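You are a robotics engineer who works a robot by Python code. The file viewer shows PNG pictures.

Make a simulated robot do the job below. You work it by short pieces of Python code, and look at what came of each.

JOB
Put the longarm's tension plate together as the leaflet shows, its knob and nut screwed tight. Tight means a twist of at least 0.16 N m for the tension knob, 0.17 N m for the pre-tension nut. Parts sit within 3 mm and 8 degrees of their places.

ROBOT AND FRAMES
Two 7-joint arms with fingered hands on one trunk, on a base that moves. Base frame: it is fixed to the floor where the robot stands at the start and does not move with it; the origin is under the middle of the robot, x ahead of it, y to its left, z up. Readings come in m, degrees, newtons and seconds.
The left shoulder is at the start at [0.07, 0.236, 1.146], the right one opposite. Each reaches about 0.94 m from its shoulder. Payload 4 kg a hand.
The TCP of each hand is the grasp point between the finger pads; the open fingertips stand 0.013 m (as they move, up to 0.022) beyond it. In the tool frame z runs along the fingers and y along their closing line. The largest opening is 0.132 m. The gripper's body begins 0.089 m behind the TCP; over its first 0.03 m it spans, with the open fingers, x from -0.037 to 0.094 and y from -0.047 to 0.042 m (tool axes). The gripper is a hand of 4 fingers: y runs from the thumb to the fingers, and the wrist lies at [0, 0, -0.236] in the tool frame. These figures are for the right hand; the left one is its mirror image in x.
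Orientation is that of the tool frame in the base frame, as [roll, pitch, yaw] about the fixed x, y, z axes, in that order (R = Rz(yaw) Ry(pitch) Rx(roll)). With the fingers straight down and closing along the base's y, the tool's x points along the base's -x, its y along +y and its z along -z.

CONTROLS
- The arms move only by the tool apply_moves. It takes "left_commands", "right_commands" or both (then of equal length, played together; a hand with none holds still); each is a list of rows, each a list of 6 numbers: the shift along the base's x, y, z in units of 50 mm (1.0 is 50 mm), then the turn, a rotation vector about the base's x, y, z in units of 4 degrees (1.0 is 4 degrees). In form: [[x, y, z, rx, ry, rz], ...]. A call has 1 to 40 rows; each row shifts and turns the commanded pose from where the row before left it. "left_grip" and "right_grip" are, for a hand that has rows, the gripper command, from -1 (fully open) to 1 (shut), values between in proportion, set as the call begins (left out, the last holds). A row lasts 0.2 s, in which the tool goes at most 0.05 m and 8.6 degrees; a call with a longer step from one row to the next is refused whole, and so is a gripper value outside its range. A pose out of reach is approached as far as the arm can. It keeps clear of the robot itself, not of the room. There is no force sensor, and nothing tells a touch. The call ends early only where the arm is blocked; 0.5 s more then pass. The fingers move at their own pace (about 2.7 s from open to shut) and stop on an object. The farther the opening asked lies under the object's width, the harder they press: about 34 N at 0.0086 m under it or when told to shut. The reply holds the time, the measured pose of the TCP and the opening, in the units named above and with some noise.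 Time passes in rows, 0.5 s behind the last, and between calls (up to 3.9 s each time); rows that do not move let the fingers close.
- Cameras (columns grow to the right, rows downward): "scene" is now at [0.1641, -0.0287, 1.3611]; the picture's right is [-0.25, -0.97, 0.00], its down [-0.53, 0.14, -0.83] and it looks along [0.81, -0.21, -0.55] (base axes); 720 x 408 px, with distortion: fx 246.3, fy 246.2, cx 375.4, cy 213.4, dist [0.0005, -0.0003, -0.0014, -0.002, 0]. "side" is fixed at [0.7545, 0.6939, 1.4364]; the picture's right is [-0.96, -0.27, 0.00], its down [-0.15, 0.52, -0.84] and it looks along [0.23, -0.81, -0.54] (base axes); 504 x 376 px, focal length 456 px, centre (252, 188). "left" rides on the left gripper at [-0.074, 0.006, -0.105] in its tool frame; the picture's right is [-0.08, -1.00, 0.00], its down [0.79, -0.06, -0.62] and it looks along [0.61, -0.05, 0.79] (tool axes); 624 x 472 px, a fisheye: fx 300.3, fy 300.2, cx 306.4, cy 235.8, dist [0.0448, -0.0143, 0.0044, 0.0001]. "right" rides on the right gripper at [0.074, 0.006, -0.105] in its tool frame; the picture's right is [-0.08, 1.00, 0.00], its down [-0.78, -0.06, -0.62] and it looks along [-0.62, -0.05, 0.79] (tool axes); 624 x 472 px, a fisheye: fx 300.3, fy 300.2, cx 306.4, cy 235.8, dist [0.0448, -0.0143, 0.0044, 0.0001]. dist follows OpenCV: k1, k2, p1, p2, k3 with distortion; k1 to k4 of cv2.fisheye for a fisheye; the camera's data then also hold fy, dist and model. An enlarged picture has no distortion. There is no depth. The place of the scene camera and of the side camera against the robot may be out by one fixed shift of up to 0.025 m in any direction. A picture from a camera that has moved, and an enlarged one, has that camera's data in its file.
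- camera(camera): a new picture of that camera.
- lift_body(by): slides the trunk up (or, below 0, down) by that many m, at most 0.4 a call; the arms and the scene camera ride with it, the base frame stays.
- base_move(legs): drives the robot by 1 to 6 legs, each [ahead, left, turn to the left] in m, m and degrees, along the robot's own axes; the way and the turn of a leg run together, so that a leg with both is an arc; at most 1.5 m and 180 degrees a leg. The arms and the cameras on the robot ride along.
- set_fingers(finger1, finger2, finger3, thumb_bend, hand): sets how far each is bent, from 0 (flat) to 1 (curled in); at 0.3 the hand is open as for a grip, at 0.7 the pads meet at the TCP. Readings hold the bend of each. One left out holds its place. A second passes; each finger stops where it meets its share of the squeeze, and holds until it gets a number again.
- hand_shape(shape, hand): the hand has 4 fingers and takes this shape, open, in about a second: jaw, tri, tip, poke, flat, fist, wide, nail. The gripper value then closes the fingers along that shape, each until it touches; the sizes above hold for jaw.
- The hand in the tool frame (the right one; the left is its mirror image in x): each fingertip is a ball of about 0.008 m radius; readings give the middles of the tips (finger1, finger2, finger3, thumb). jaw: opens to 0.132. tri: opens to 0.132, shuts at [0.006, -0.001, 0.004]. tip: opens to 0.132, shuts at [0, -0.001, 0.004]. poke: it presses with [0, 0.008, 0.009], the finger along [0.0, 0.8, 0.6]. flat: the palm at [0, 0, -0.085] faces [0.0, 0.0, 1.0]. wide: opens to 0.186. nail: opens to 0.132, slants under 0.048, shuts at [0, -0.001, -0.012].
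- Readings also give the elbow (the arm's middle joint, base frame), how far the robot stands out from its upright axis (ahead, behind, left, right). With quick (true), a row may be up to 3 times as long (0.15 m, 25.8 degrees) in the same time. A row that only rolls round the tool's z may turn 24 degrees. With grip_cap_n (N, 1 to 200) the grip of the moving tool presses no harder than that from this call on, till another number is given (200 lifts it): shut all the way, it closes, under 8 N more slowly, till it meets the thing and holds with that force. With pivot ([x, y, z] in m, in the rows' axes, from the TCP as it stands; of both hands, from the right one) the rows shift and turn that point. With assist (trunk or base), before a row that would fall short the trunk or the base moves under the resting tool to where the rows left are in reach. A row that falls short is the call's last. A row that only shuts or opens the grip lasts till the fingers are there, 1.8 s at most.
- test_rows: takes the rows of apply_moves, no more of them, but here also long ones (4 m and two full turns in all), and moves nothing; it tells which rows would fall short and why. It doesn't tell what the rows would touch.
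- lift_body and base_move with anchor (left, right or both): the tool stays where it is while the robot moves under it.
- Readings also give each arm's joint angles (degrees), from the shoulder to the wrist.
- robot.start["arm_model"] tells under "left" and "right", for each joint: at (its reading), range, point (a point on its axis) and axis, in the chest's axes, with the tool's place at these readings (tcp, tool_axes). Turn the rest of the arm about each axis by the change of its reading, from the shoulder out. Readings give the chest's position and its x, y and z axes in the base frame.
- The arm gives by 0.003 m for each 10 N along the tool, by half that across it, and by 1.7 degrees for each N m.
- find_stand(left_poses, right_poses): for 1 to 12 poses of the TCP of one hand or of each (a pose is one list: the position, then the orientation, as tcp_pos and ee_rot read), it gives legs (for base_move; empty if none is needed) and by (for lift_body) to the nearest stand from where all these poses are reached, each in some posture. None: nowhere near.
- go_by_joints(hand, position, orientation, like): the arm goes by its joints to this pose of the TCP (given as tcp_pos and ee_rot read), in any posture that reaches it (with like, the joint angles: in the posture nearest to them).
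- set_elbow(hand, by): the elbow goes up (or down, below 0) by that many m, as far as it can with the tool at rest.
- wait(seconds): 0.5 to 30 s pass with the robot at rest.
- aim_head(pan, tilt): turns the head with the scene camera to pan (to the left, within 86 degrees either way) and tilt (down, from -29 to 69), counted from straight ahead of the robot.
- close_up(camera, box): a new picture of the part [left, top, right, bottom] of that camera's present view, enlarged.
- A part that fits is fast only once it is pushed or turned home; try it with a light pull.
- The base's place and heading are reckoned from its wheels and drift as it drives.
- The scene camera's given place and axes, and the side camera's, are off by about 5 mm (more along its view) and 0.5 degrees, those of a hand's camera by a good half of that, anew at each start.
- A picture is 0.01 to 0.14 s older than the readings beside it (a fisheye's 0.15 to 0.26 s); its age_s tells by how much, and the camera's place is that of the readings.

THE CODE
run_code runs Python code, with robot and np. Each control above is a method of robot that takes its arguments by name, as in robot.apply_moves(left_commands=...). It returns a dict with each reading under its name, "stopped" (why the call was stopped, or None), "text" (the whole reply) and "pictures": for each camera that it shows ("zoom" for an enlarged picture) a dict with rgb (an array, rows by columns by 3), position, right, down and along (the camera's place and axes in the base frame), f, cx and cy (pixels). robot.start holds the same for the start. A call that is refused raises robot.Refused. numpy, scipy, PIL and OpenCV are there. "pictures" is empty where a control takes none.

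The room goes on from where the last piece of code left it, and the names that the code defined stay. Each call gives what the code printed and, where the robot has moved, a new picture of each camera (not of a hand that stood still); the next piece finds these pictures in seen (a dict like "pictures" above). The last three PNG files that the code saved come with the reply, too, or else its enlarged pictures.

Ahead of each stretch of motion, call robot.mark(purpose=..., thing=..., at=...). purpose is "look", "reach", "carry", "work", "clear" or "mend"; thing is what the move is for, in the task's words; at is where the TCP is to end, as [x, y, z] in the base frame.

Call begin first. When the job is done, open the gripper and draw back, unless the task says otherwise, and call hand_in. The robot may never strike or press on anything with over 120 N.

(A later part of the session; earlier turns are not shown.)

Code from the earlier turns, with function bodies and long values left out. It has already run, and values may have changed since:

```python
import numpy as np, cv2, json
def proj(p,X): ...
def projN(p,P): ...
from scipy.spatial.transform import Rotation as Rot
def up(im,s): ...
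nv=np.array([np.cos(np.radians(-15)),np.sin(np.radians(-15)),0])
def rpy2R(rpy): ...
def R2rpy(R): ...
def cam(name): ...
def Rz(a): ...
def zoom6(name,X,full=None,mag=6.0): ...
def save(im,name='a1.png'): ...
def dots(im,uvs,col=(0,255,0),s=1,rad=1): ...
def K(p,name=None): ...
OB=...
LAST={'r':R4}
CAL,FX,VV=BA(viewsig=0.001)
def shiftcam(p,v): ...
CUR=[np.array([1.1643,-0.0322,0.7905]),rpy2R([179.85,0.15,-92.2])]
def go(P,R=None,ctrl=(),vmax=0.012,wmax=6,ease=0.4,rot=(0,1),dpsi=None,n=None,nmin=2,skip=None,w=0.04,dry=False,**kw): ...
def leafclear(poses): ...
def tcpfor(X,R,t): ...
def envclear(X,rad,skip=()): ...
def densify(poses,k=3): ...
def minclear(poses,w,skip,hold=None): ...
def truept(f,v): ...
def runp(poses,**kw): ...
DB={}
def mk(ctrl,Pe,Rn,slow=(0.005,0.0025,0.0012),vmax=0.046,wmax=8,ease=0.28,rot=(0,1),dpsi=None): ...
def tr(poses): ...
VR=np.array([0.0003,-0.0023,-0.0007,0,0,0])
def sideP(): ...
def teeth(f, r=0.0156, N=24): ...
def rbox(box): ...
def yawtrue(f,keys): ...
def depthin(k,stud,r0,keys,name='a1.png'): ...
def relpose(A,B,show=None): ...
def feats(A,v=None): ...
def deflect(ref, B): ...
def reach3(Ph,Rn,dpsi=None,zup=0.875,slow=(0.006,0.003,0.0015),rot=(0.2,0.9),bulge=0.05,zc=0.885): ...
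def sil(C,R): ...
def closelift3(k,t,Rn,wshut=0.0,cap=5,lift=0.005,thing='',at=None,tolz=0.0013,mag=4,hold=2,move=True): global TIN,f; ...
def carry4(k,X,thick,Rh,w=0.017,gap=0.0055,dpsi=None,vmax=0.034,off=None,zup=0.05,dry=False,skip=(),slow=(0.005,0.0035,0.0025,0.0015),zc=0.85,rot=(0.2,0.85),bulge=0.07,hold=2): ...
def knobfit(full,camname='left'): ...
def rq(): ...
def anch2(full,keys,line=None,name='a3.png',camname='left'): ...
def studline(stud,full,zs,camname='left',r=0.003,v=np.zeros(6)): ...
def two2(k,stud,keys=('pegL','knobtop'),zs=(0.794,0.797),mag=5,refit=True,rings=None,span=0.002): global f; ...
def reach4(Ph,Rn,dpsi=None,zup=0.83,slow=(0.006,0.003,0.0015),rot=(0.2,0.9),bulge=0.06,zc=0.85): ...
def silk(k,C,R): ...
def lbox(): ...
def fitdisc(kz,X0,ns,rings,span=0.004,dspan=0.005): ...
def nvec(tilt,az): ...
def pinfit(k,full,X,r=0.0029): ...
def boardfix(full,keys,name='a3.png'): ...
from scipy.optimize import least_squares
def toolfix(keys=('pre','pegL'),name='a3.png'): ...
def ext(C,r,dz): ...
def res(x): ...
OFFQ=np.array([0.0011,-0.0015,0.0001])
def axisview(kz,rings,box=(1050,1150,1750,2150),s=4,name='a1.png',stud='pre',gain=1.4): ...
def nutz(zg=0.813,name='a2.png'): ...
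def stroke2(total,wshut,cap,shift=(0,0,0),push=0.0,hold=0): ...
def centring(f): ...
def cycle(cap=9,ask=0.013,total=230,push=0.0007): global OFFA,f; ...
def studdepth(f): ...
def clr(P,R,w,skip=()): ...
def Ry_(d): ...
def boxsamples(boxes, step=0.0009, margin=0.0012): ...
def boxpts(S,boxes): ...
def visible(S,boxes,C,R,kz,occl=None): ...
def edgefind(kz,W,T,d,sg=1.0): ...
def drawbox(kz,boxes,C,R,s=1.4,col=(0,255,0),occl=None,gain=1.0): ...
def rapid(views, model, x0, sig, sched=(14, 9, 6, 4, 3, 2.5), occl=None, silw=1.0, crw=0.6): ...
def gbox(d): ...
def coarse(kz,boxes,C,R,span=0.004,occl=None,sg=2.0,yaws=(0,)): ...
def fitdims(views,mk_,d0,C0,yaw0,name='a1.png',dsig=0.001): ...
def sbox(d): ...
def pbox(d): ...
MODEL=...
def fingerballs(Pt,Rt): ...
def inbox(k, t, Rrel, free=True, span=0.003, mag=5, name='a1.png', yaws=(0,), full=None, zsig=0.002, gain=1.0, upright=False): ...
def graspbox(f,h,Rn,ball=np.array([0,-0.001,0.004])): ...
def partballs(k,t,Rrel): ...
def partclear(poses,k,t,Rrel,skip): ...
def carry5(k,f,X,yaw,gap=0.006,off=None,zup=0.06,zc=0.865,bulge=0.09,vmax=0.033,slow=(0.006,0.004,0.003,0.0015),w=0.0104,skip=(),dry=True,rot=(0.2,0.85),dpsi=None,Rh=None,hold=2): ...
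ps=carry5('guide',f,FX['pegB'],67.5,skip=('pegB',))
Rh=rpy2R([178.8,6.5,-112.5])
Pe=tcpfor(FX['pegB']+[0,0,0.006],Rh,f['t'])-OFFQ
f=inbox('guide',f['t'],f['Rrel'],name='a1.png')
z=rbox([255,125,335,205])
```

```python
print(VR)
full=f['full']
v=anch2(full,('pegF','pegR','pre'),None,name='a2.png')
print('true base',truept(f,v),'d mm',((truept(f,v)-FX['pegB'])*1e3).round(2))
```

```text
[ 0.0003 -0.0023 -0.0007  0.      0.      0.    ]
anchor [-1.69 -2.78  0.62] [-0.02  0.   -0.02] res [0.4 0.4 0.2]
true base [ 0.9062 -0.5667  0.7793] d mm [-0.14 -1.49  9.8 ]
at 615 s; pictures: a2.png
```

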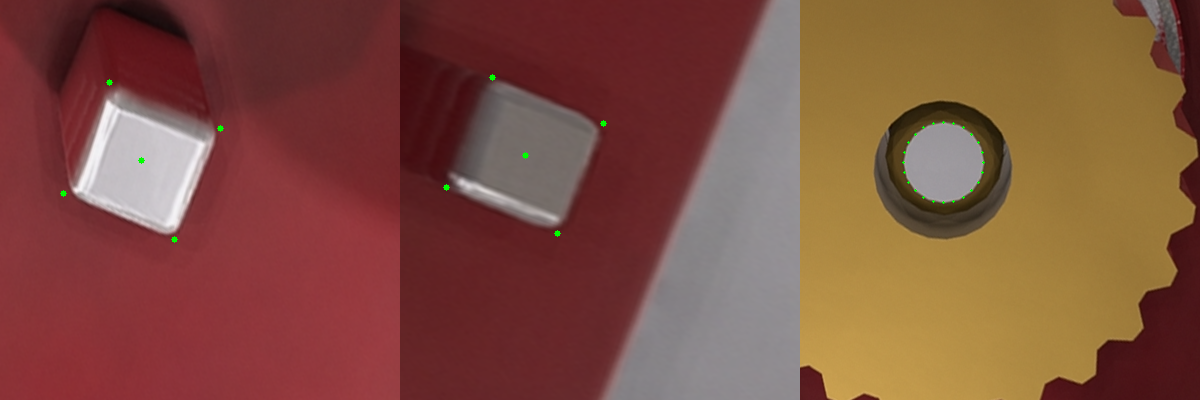

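```python
MODEL['peg']=[(0,0,0,0.006,0.006,0.008)]
def rview(X,mag=12):
    fr=cam('right'); z=zoom6('right',X,fr,mag); return shiftcam(K(z),VR)
def drawmulti(kz,items,s=1.5,gain=1.0):
    im=up(np.clip(kz['rgb']*gain,0,255).astype(np.uint8),s)
    for bx,C,R,col in items:
        S=boxsamples(bx); vis,_=visible(S,bx,C,R,kz,None); uv,_=projN(kz,C+boxpts(S,bx)[vis]@R.T); dots(im,[tuple(x) for x in uv],s=s,col=col,rad=1)
    return im
kr=rview(FX['pegB']+[0,0,0.008],16)
Ct=truept(f,v); Rt_=Rot.from_rotvec(v[3:]).as_matrix()@f['Rw']
save(drawmulti(kr,[(MODEL['peg'],np.r_[FX['pegB'][:2],0.7615],Rz(67.5),(0,255,255)),(MODEL['guide'],Ct,Rt_,(0,255,0))]),'a1.png')
print(kr['rgb'].shape,kr['f'],kr['position'])
```

```text
(624, 624, 3) 2327.8 [ 0.5663 -0.6829  0.9344]
at 615 s; pictures: a1.png
```

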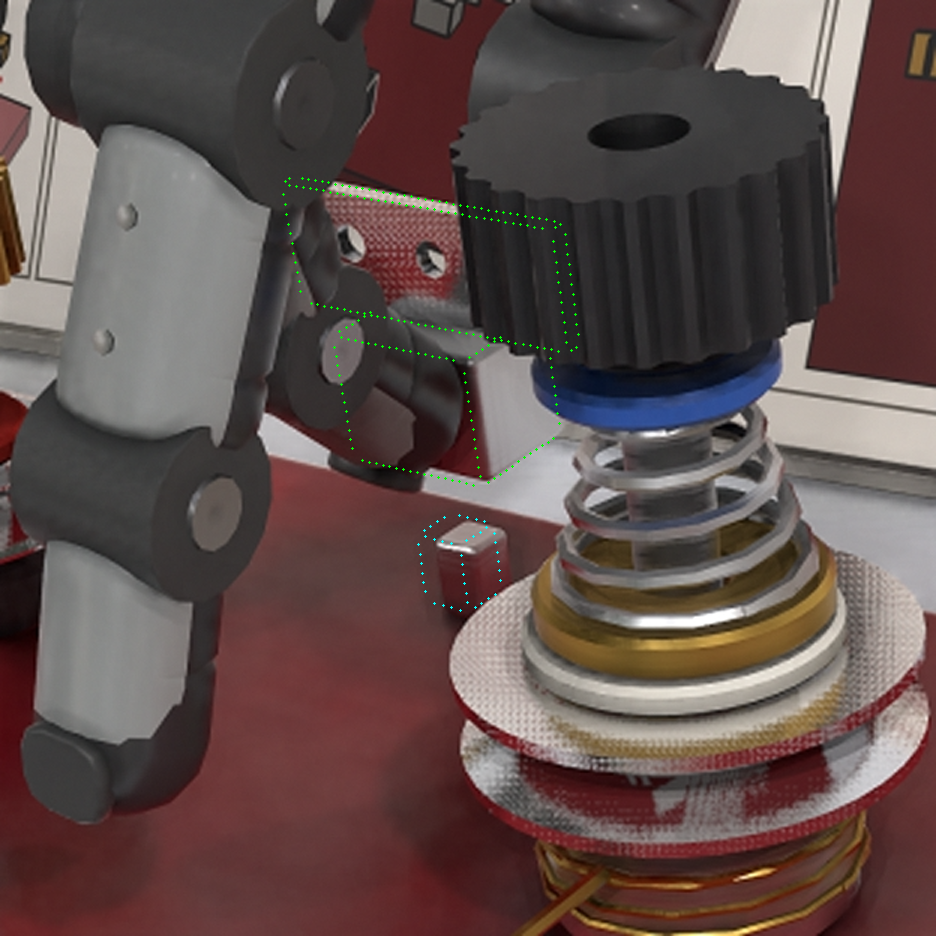

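```python
def rapidm(views,masks,model,x0,sig,sched=(10,6,4,3,2.5),occls=None,wts=None):
    x=np.array(x0,float); x0=x.copy(); sig=np.array(sig,float); S=boxsamples(model(x,0)[0]); wts=wts or [1]*len(views)
    for d in sched:
        D=[]
        for i,kz in enumerate(views):
            bx,C,R=model(x,i); vis,sil=visible(S,bx,C,R,kz,occls[i] if occls else None)
            if masks[i] is not None: vis=vis&masks[i](projN(kz,C+boxpts(S,bx)@R.T)[0],boxpts(S,bx))
            Sv=S[vis]; q,n,w=edgefind(kz,C+boxpts(Sv,bx)@R.T,R.T[Sv[:,1].astype(int)],d); D.append((Sv,q,n,wts[i]*w*np.where(sil[vis],1.0,0.6)))
        def res(x):
            out=[(x-x0)/sig]
            for i,(kz,(Sv,q,n,w)) in enumerate(zip(views,D)):
                bx,C,R=model(x,i); out.append(((projN(kz,C+boxpts(Sv,bx)@R.T)[0]-q)*n).sum(1)*w/1.5)
            return np.concatenate(out)
        s=least_squares(res,x,x_scale=sig,loss='cauchy',f_scale=max(d/4,0.7)); x=s.x
    return x,np.median(abs(s.fun[len(x):])),[len(d[0]) for d in D]
def shiftpix(k,du):
    q=dict(k); q['cx']=k['cx']+du[0]; q['cy']=k['cy']+du[1]; return q
def crop(kz,uv,h=60,s=7,gain=1.0):
    x0,y0=int(uv[0]-h),int(uv[1]-h); q=dict(kz); q['rgb']=kz['rgb'][y0:y0+2*h,x0:x0+2*h]; q['cx']=kz['cx']-x0; q['cy']=kz['cy']-y0; return q
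kr2=shiftpix(kr,(7.5,3.2))
q=crop(kr2,proj(kr2,FX['pegB']+[0,0,0.006]),70)
save(drawmulti(q,[(MODEL['peg'],np.r_[FX['pegB'][:2],0.7615],Rz(67.5),(0,255,255)),(MODEL['guide'],Ct,Rt_,(0,255,0))],s=7,gain=1.3),'a1.png')
Ptrue=f['P']+v[:3]; print('true-cmd',((Ptrue-CUR[0])*1e3).round(2))
```

```text
true-cmd [ 0.72 -3.62  2.68]
at 615 s; pictures: a1.png
```

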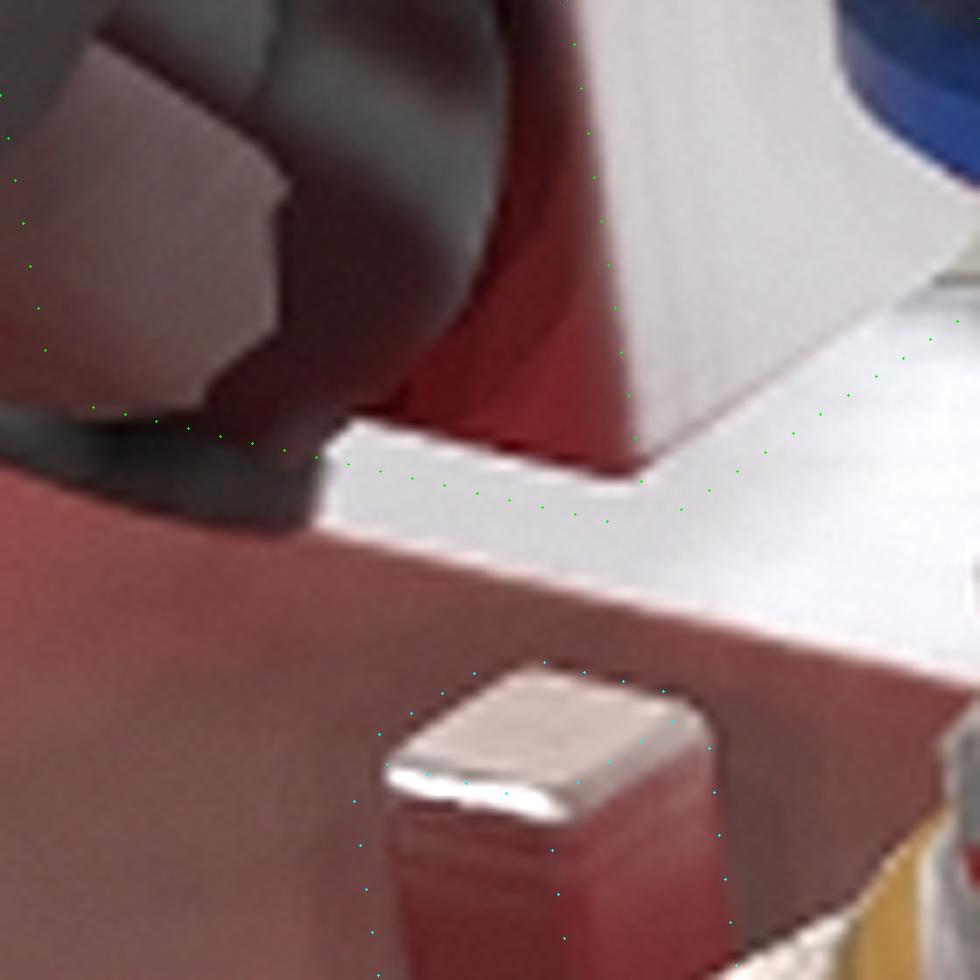

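```python
TG=f['t']+f['R'].T@(np.array([0.16,0.39,0.9])*0.00135); print(TG)
r=go(CUR[0]+[-0.0002,-0.0002,-0.0058],vmax=0.003,hold=2)
f=inbox('guide',TG,f['Rrel'],name=None,zsig=0.0001)
v=anch2(f['full'],('pegF','pegR','pre'),None,name=None)
Ct=truept(f,v); Rt_=Rot.from_rotvec(v[3:]).as_matrix()@f['Rw']
print('d mm',((Ct-FX['pegB'])*1e3).round(2),'true-cmd',((f['P']+v[:3]-CUR[0])*1e3).round(2))
kr=rview(FX['pegB']+[0,0,0.008],16); kr2=shiftpix(kr,(7.5+18/7,3.2+5/7))
q=crop(kr2,proj(kr2,FX['pegB']+[0,0,0.004]),70)
MODEL['peg']=[(0,0,0,0.0056,0.0056,0.008)]
save(drawmulti(q,[(MODEL['peg'],np.r_[FX['pegB'][:2],0.7615],Rz(67.5),(0,255,255)),(MODEL['guide'],Ct,Rt_,(0,255,0))],s=7,gain=1.3),'a1.png')
```

```text
[ 0.0002 -0.001   0.0136]
rows 6 t 616.1 stopped None P [ 0.9039 -0.5644  0.7866] err mm [-0.43 -0.7   1.15] rpy [ 178.9     6.55 -112.47] w 0.0105 tips [0.0003, 0.0115, 0.0054] [0.0001, -0.0136, 0.0023] q [104.1, -17.9, -117.4, 77.4, -68.4, 20.4, -3.4]
guide base in tool [ 0.0008 -0.001   0.0145] yaw in tool -179.7 world yaw 67.3 n [-1.   1.4] C [ 0.9048 -0.5639  0.7722] score 0.78 res 0.11
anchor [ 1.07 -0.67 -0.82] [-0.   -0.01 -0.  ] res [0.2 0.1 0. ]
d mm [-0.38  0.7   1.88] true-cmd [ 0.64 -1.36  0.34]
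at 616 s; pictures: scene, left, side, a1.png
```

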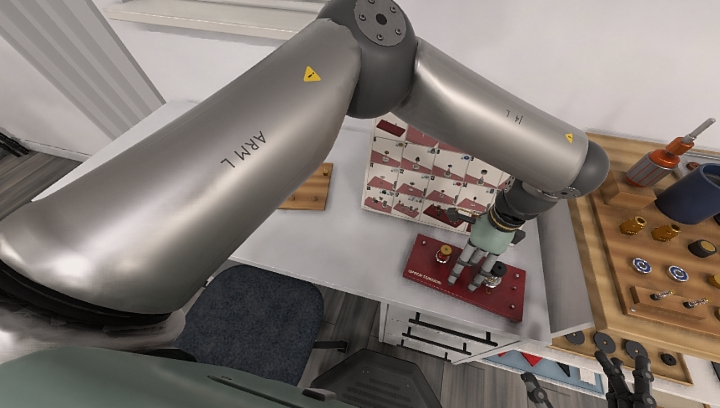

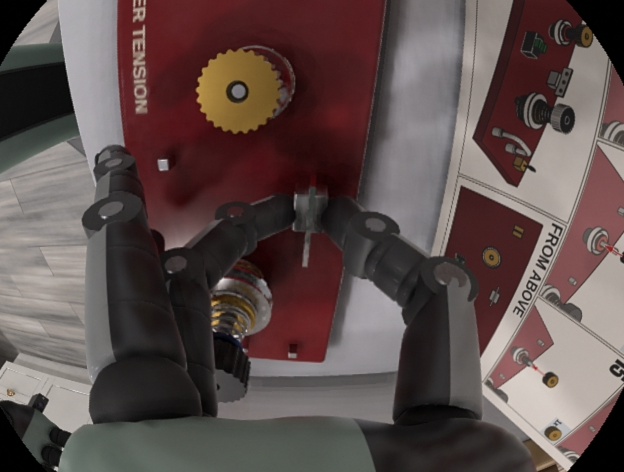

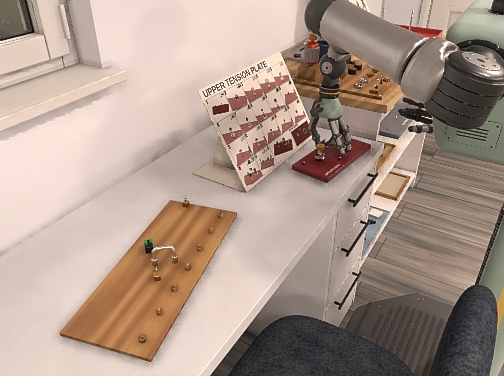

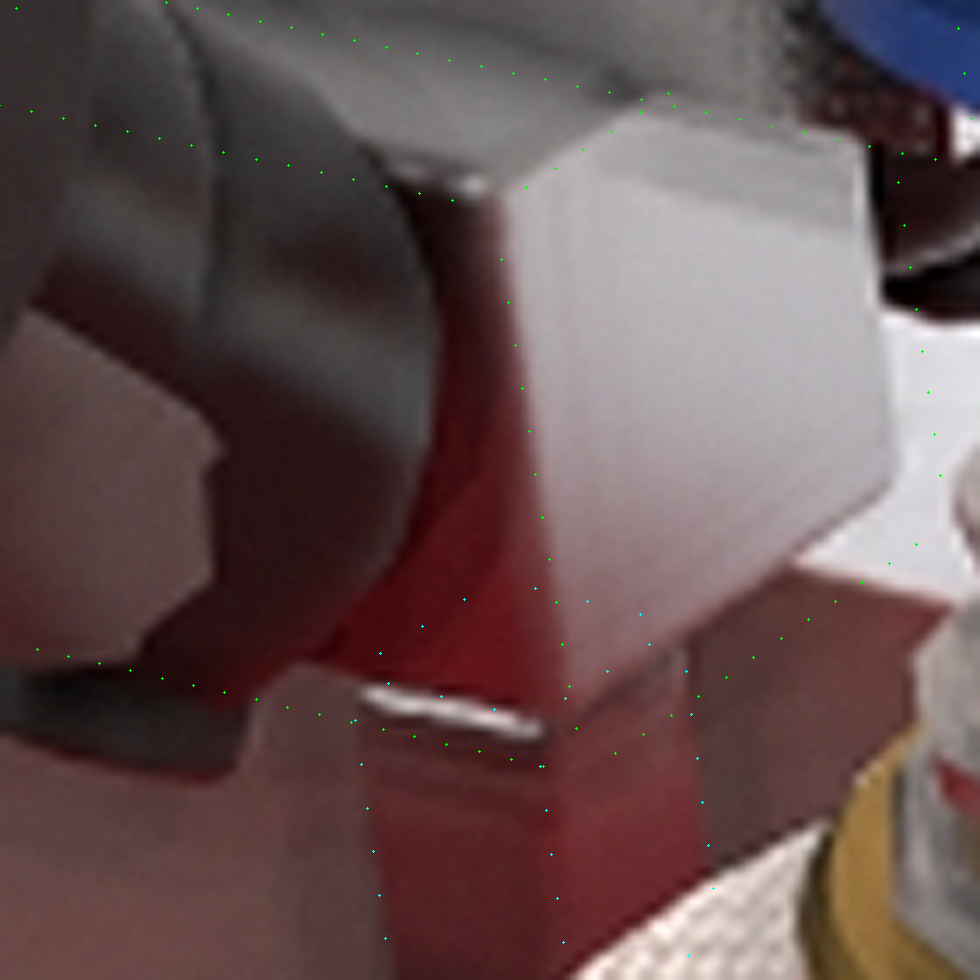

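```python
def gview(name='a1.png',X=None,k='guide',peg='pegB',keys=('pegF','pegR','pre'),du=(7.5+18/7,3.2+5/7),h=70,gain=1.3):
    global f,v,Ct
    f=inbox(k,f['t'],f['Rrel'],name=None)
    v=anch2(f['full'],keys,None,name=None)
    Ct=truept(f,v); Rt_=Rot.from_rotvec(v[3:]).as_matrix()@f['Rw']
    print('d mm (from seat)',((Ct-np.r_[FX[peg][:2],0.7615])*1e3).round(2),'true-cmd',((f['P']+v[:3]-CUR[0])*1e3).round(2))
    kr=rview(FX[peg]+[0,0,0.008],16); kr2=shiftpix(kr,du)
    q=crop(kr2,proj(kr2,FX[peg]+[0,0,0.001]),h)
    save(drawmulti(q,[(MODEL['peg'],np.r_[FX[peg][:2],0.7615],Rz(67.5),(0,255,255)),(MODEL[k],Ct,Rt_,(0,255,0))],s=490/h,gain=gain),name)
P0=CUR[0].copy(); dxy=np.array([0.00035,-0.00110,0])
poses=[(P0,CUR[1])]+[(P0+dxy*min(1,s/2)-[0,0,d],CUR[1]) for s,d in ((1,0.0003),(2,0.0009),(3,0.0018),(4,0.003),(5,0.0045),(6,0.0062),(7,0.0078))]
r=runp(poses,hold=1)
gview()
```

```text
rows 8 t 617.9 stopped None P [ 0.9059 -0.5659  0.7788] err mm [ 1.25 -1.14  1.07] rpy [ 179.05    6.64 -112.47] w 0.0104 tips [0.0003, 0.0115, 0.0054] [0.0001, -0.0136, 0.0023] q [103.3, -18.5, -118.0, 76.5, -68.1, 20.1, -3.6]
guide base in tool [ 0.0008 -0.0007  0.0145] yaw in tool -179.9 world yaw 67.5 n [-0.4  0.4] C [ 0.9066 -0.5653  0.7643] score 0.76 res 0.15
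anchor [-0.27 -1.02  0.74] [-0.01  0.01 -0.02] res [0.1 0.3 0.2]
d mm (from seat) [ 0.02 -1.06  3.51] true-cmd [ 0.98 -2.16  1.81]
at 618 s; pictures: scene, left, side, a1.png
```

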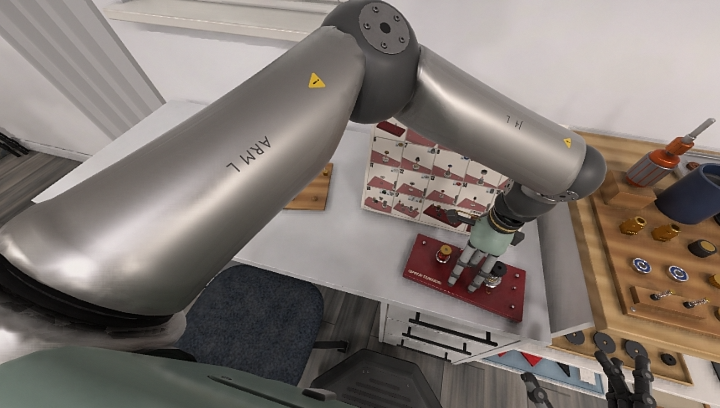

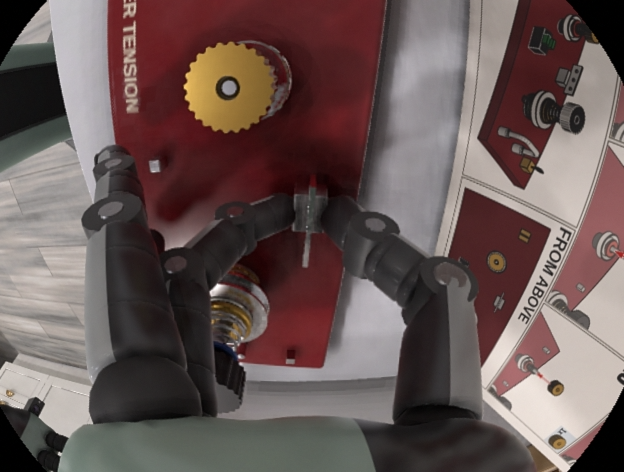

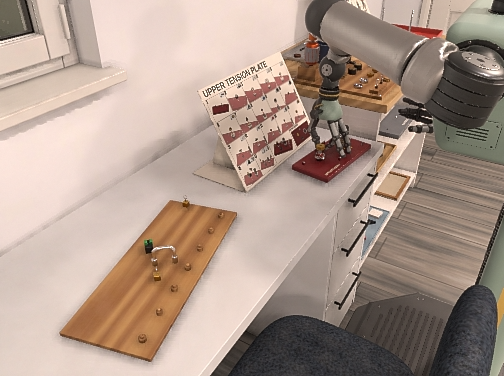

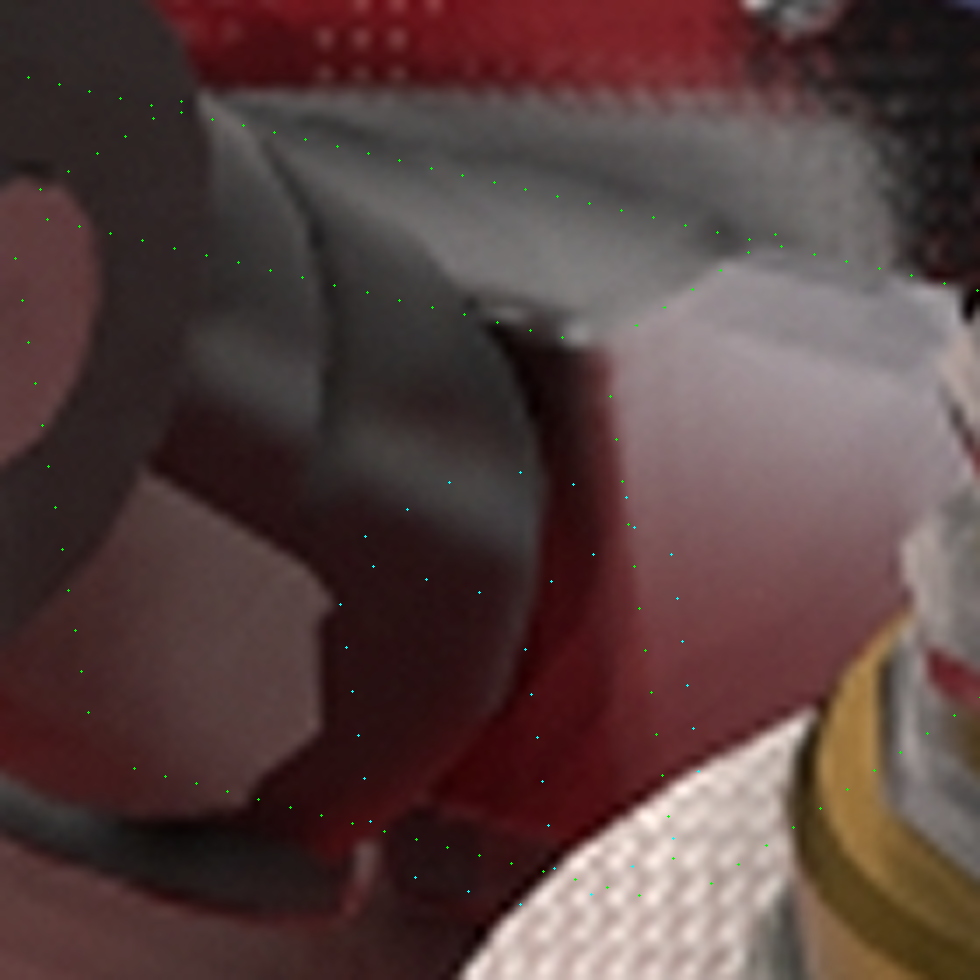

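```python
robot.mark(purpose='work',thing='press the three-hole guide home on its peg',at=[float(x) for x in CUR[0]-[0,0,0.007]])
P0=CUR[0].copy(); dxy=np.array([0,0.0005,0])
poses=[(P0,CUR[1])]+[(P0+dxy*min(1,s/3)-[0,0,d],CUR[1]) for s,d in ((1,0.0001),(2,0.0003),(3,0.0007),(4,0.0013),(5,0.002),(6,0.003),(7,0.004),(8,0.005))]
r=runp(poses,hold=1,grip=1.0,cap=28)
gview()
save(drawbox(f['kz'],MODEL['guide'],f['C'],f['Rw'],occl=f['oc']),'a2.png')
```

```text
rows 9 t 620.0 stopped None P [ 0.9058 -0.566   0.7731] err mm [ 1.14 -1.7   0.44] rpy [ 178.97    6.57 -112.49] w 0.01 tips [0.0003, 0.0115, 0.0054] [0.0006, -0.0121, 0.0026] q [102.8, -18.5, -118.3, 76.3, -67.8, 19.8, -3.6]
guide base in tool [ 0.0007 -0.0007  0.0138] yaw in tool -179.5 world yaw 67.1 n [-2.1  0.9] C [ 0.9065 -0.5653  0.7594] score 0.71 res 0.1
anchor [-0.45 -0.45  1.32] [-0.01  0.   -0.  ] res [0.1 0.2 0. ]
d mm (from seat) [-0.25 -0.53 -0.81] true-cmd [ 0.69 -2.15  1.76]
at 620 s; pictures: scene, left, side, a1.png, a2.png
```

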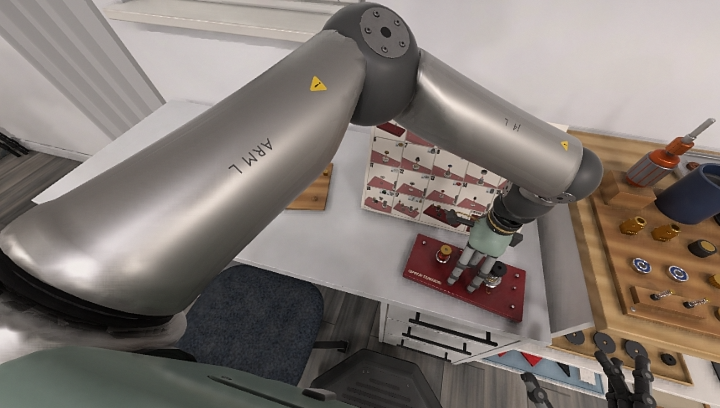

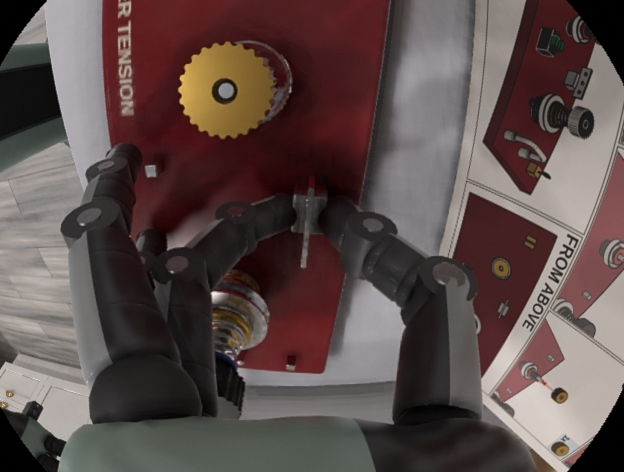

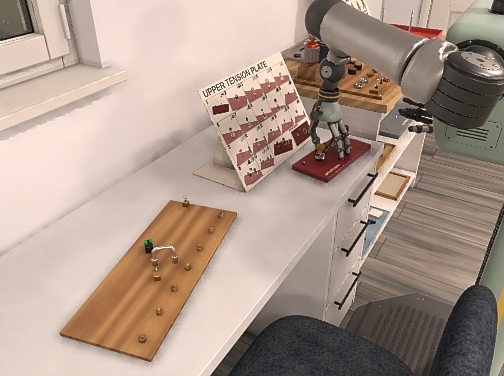

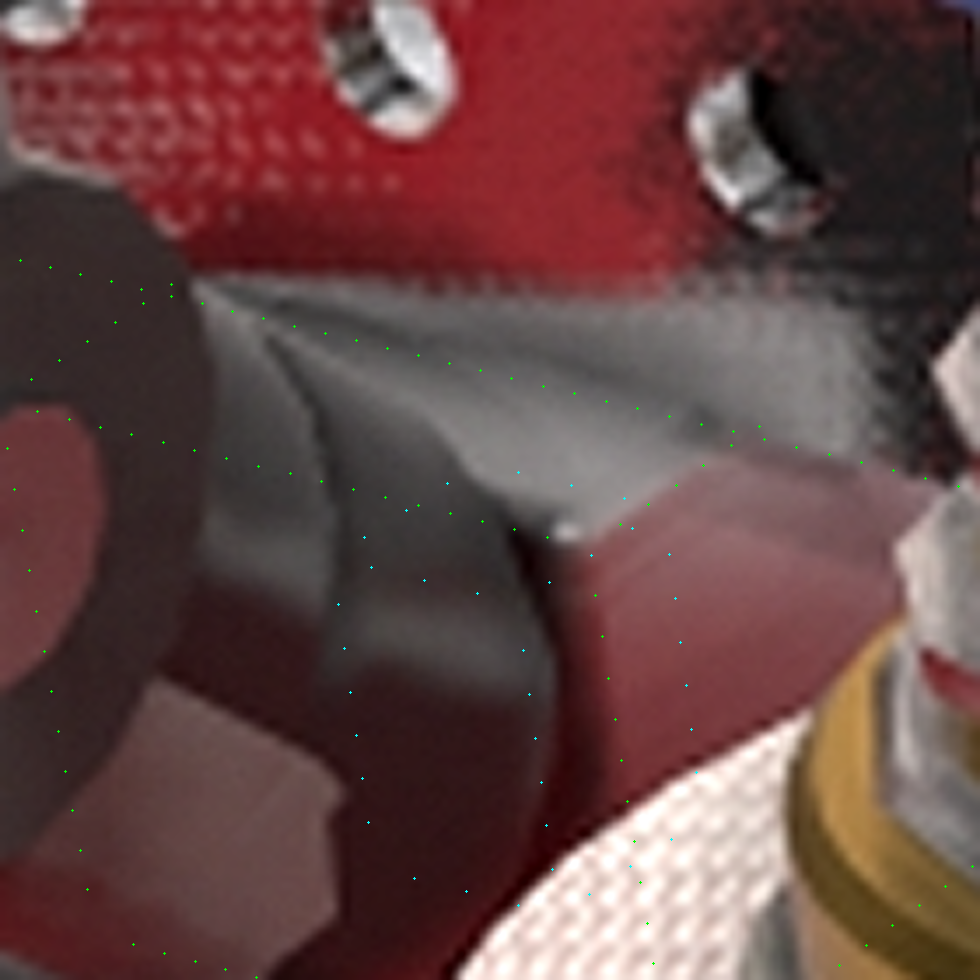

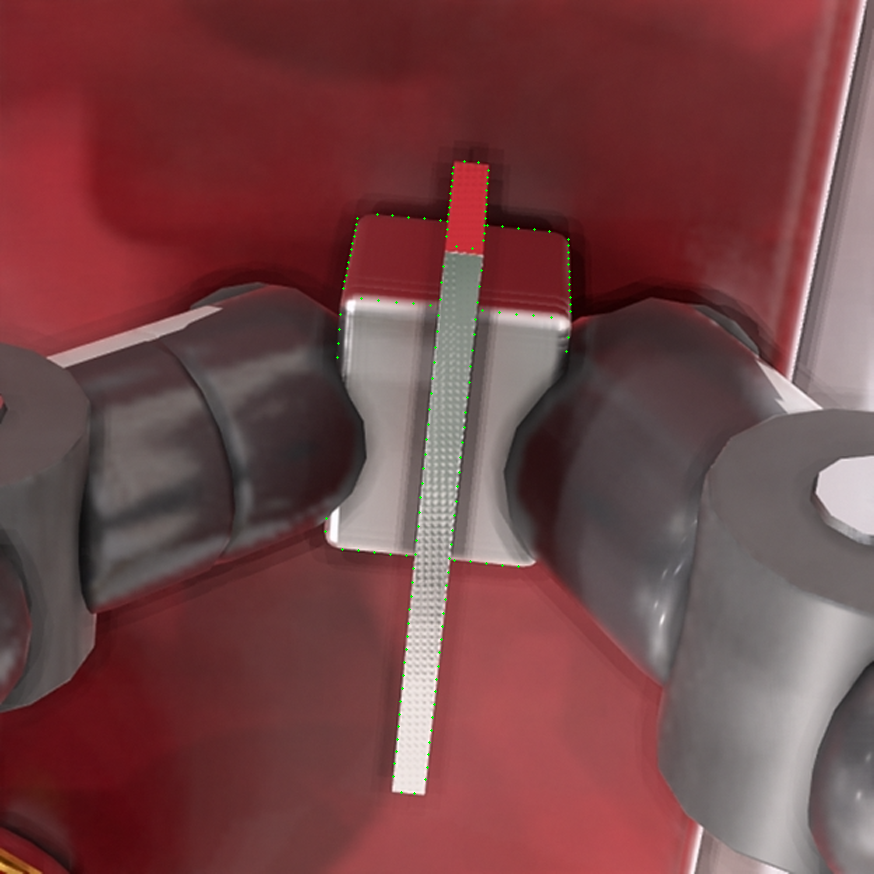

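```python
r=LAST['r']; Ptrue=f['P']+v[:3]
for t_ in r['left_fingertips']:
    X=Ptrue+f['R']@np.array(t_); print(t_,X,'to pegF',np.linalg.norm(X[:2]-FX['pegF'][:2]).round(4),'to main',np.linalg.norm(X[:2]-FX['main'][:2]).round(4))
z=rbox([215,150,295,215]); save(z['rgb'],'a1.png')
```

```text
[-0.0233, 0.079, 0.0027] [ 0.8412 -0.5147  0.7758] to pegF 0.0108 to main 0.0899
[0.0003, 0.0115, 0.0054] [ 0.8947 -0.5617  0.7693] to pegF 0.0618 to main 0.0629
[0.0229, 0.0767, 0.003] [ 0.8258 -0.5579  0.7702] to pegF 0.0385 to main 0.0517
[0.0006, -0.0121, 0.0026] [ 0.9164 -0.5713  0.7716] to pegF 0.085 to main 0.0755
at 620 s; pictures: a1.png
```

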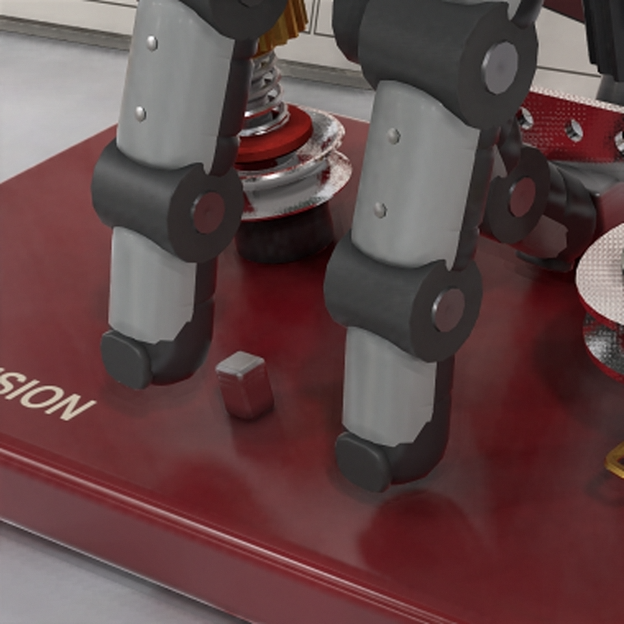

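```python
P0=CUR[0].copy()
poses=[(P0,CUR[1])]+[(P0+[0,0.0002,d],CUR[1]) for d in (-0.001,-0.002,-0.002,-0.0005,0.001,0.0025,0.0036)]
r=runp(poses,hold=1)
gview()
save(drawbox(f['kz'],MODEL['guide'],f['C'],f['Rw'],occl=f['oc']),'a2.png')
```

```text
rows 8 t 621.7 stopped None P [ 0.9061 -0.566   0.7733] err mm [ 1.45 -1.89 -3.04] rpy [ 178.89    6.54 -112.53] w 0.01 tips [0.0003, 0.0115, 0.0054] [0.0007, -0.0133, 0.0036] q [102.8, -18.3, -118.2, 76.6, -67.8, 19.7, -3.6]
guide base in tool [ 0.0012 -0.0005  0.0143] yaw in tool -179.7 world yaw 67.4 n [-0.4  1.3] C [ 0.9065 -0.5657  0.7589] score 0.73 res 0.12
anchor [-0.41 -0.36  1.21] [-0.01  0.01 -0.01] res [0.1 0.2 0.2]
d mm (from seat) [-0.29 -0.8  -1.42] true-cmd [ 1.04 -2.25 -1.83]
at 622 s; pictures: scene, side, a1.png, a2.png
```

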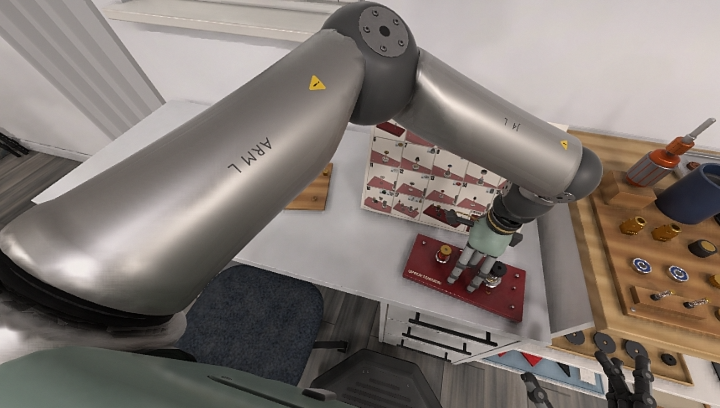

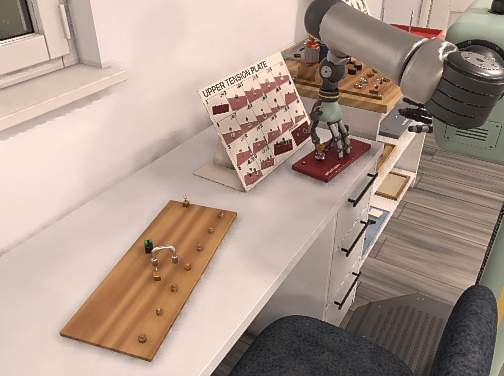

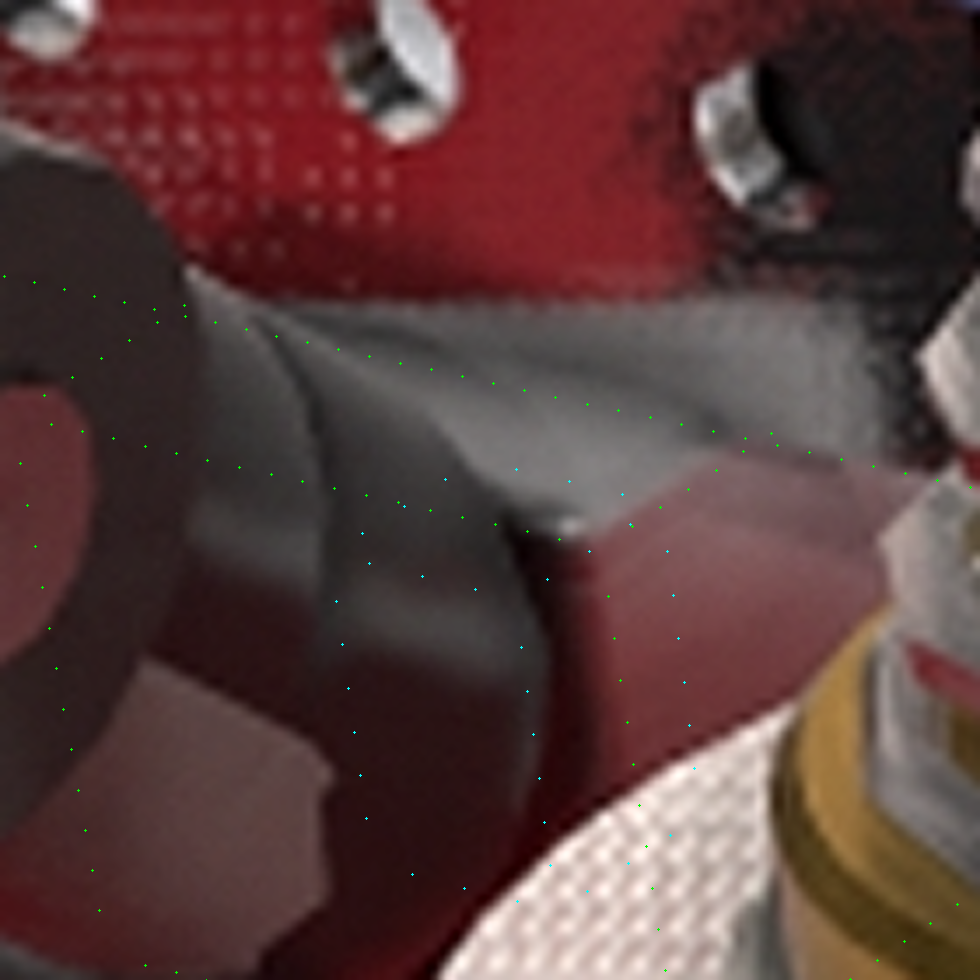

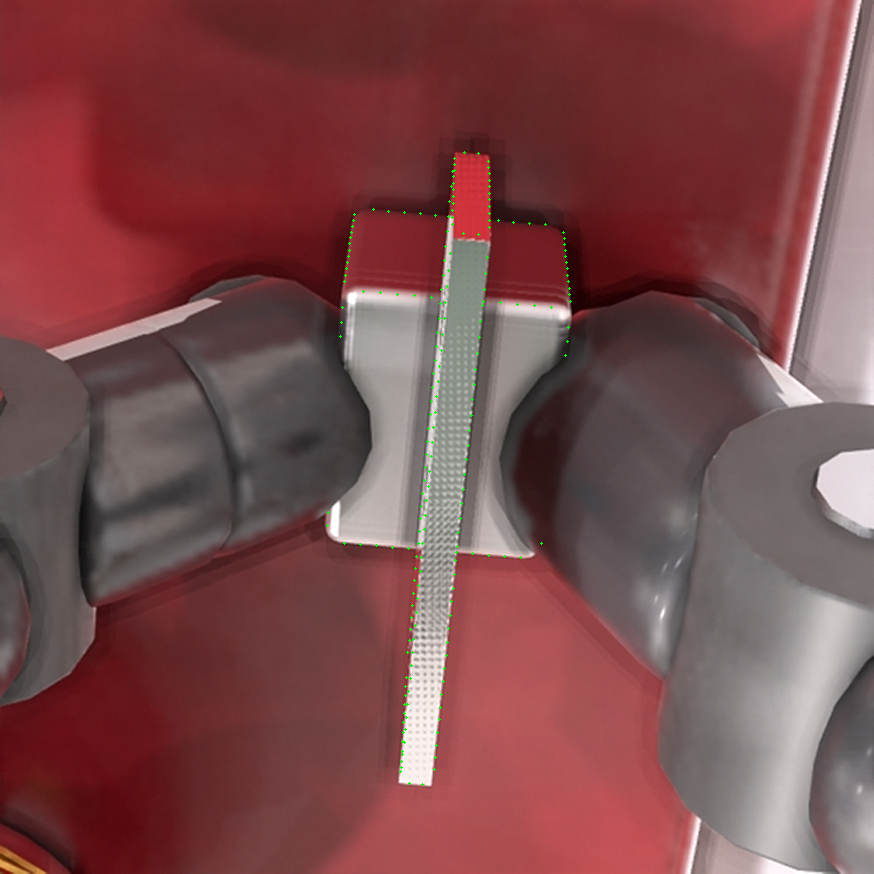

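```python
r=go(CUR[0]+[0.0003,-0.0009,0],vmax=0.0006,hold=1)
gview()
```

```text
rows 4 t 622.7 stopped None P [ 0.9051 -0.5651  0.7778] err mm [ 0.15 -0.1   1.5 ] rpy [ 178.91    6.6  -112.51] w 0.01 tips [0.0003, 0.0115, 0.0054] [0.0003, -0.0121, 0.0032] q [103.0, -18.4, -118.1, 76.4, -68.0, 19.9, -3.8]
guide base in tool [ 0.0009 -0.0005  0.0139] yaw in tool -179.5 world yaw 67.1 n [-1.4  1.9] C [ 0.9056 -0.5646  0.7639] score 0.77 res 0.04
anchor [ 0.87 -1.3  -2.05] [ 0.   -0.01  0.  ] res [0.3 0.2 0.1]
d mm (from seat) [ 0.15 -0.63  0.36] true-cmd [ 1.02 -1.4  -0.55]
at 623 s; pictures: scene, side, a1.png
```

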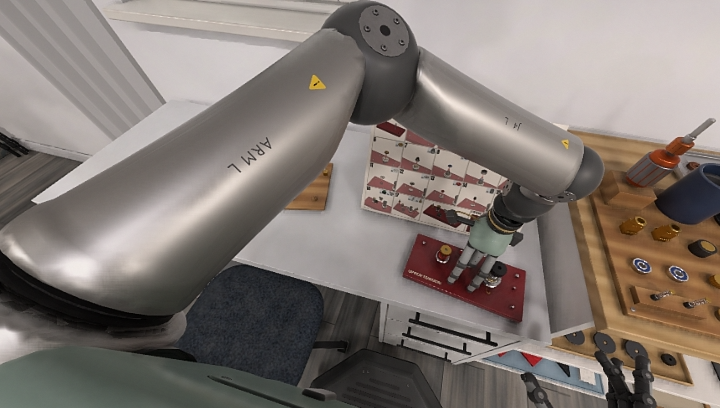

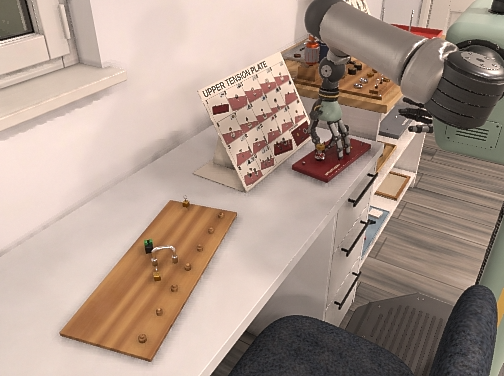

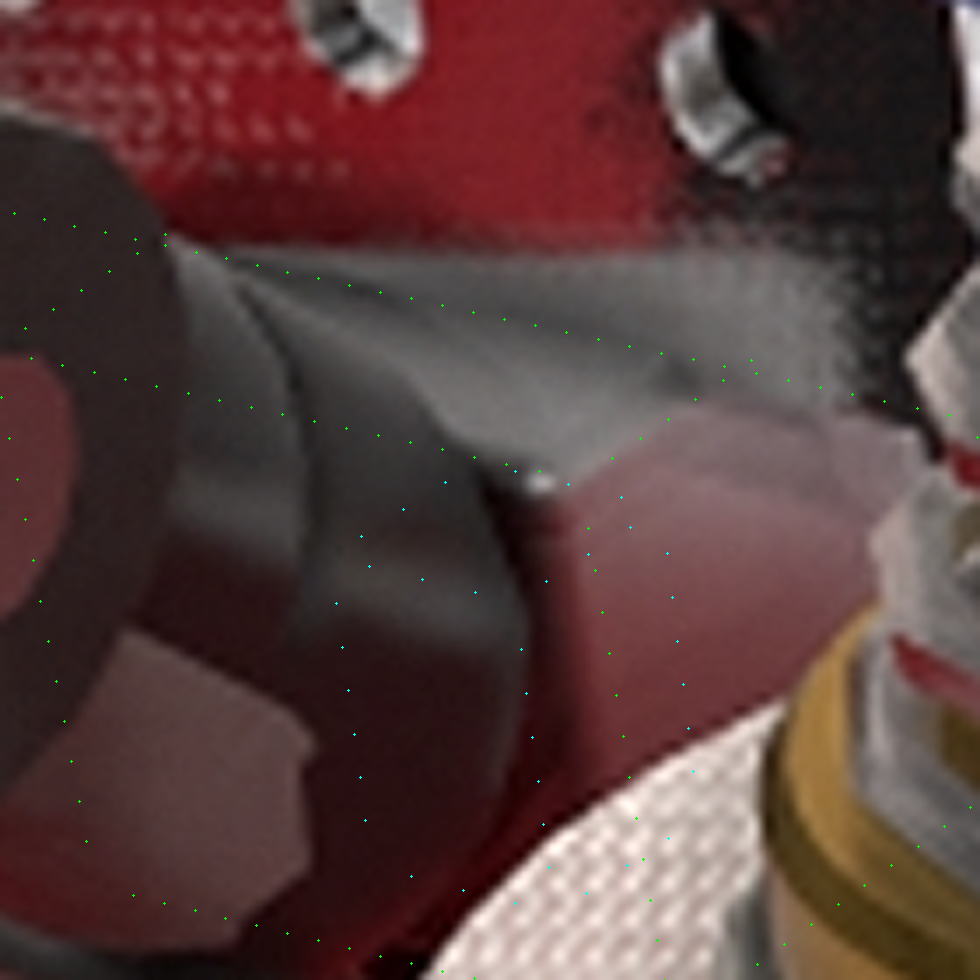

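```python
robot.mark(purpose='work',thing='lift the three-hole guide clear to press it home again',at=[float(x) for x in CUR[0]+[0,0,0.009]])
r=go(CUR[0]+[0,0,0.003],vmax=0.0015,hold=2)
gview()
```

```text
rows 6 t 623.9 stopped None P [ 0.9066 -0.5675  0.78  ] err mm [ 1.63 -2.51  0.72] rpy [ 179.01    6.68 -112.54] w 0.01 tips [0.0003, 0.0115, 0.0054] [0.0003, -0.0121, 0.0032] q [103.4, -18.4, -117.8, 76.4, -68.3, 20.2, -3.7]
guide base in tool [ 0.0005 -0.0006  0.0136] yaw in tool -179.5 world yaw 67.1 n [-2.1  1.8] C [ 0.9074 -0.5667  0.7665] score 0.83 res 0.02
anchor [-1.07  0.3   0.81] [-0.    0.    0.01] res [0.2 0.1 0.2]
d mm (from seat) [-0.01 -1.12  5.79] true-cmd [ 0.56 -2.22  1.53]
at 624 s; pictures: scene, left, side, a1.png
```

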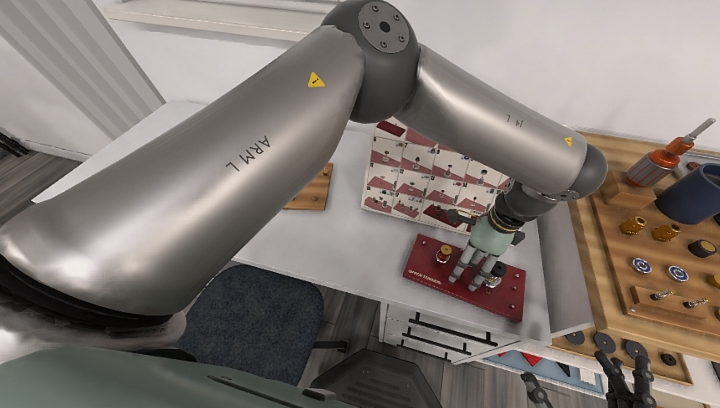

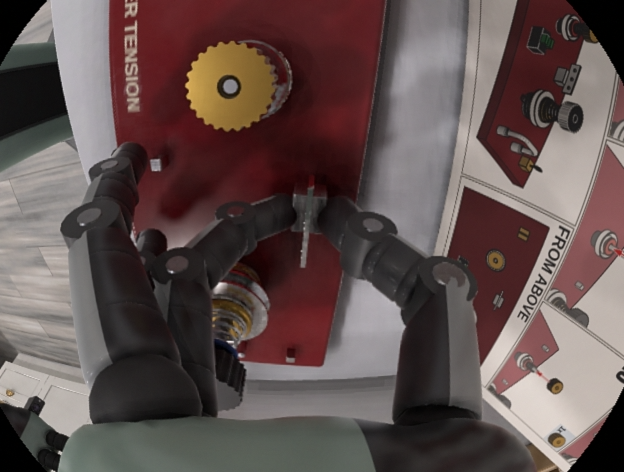

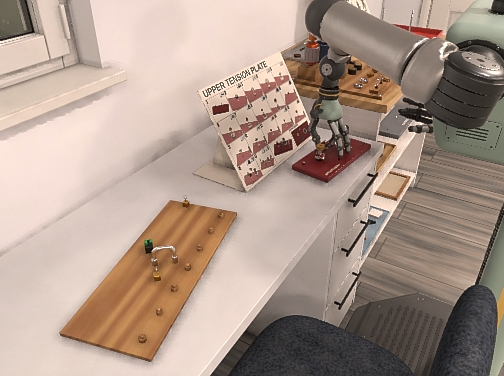

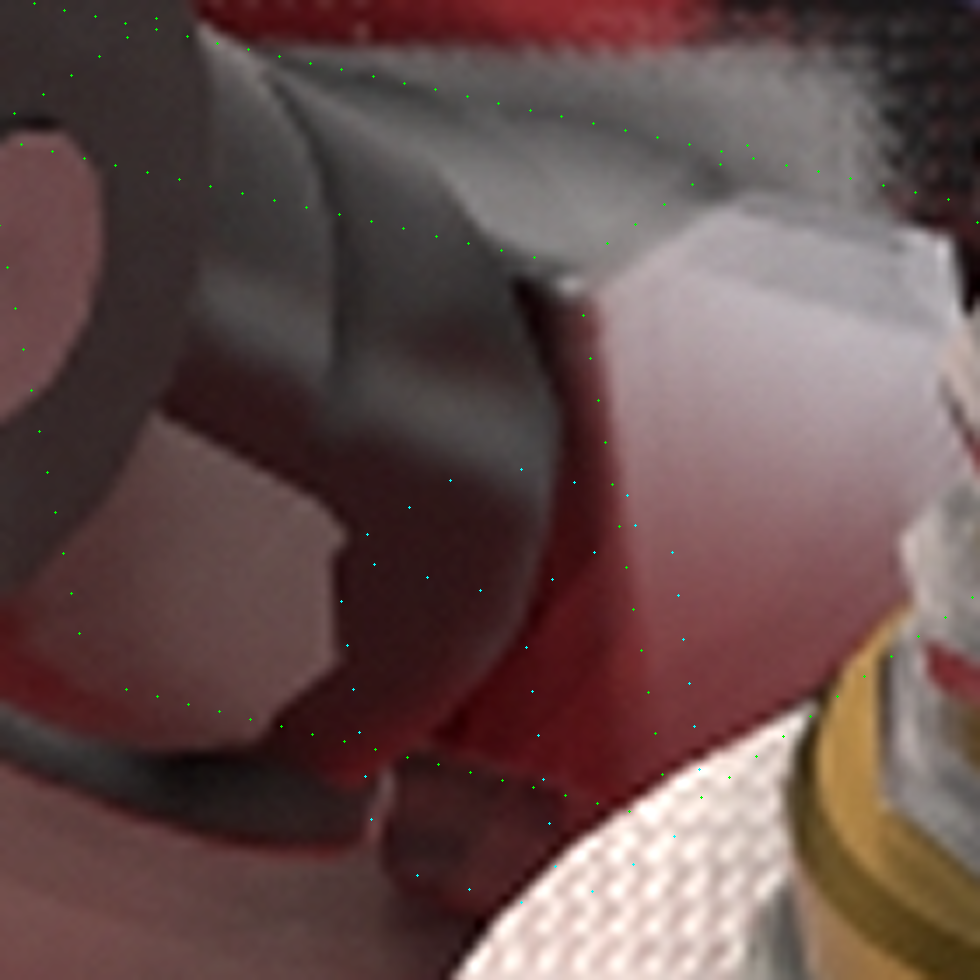

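```python
r=go(CUR[0]+[0,0.0004,0.0068],vmax=0.003,hold=1)
gview()
```

```text
rows 5 t 625.2 stopped None P [ 0.9068 -0.5665  0.7865] err mm [ 1.87 -1.94  0.4 ] rpy [ 178.98    6.61 -112.5 ] w 0.0101 tips [0.0003, 0.0115, 0.0054] [0.0003, -0.0121, 0.0032] q [104.1, -18.1, -117.2, 76.9, -68.7, 20.6, -3.7]
guide base in tool [ 0.0008 -0.0007  0.0139] yaw in tool -179.4 world yaw 67.1 n [-2.2  1.8] C [ 0.9075 -0.566   0.7725] score 0.81 res 0.07
anchor [-0.66 -0.41  0.63] [-0.01  0.   -0.01] res [0.2 0.2 0.1]
d mm (from seat) [ 0.53 -1.15 11.68] true-cmd [ 1.21 -2.34  1.02]
at 625 s; pictures: scene, left, side, a1.png
```

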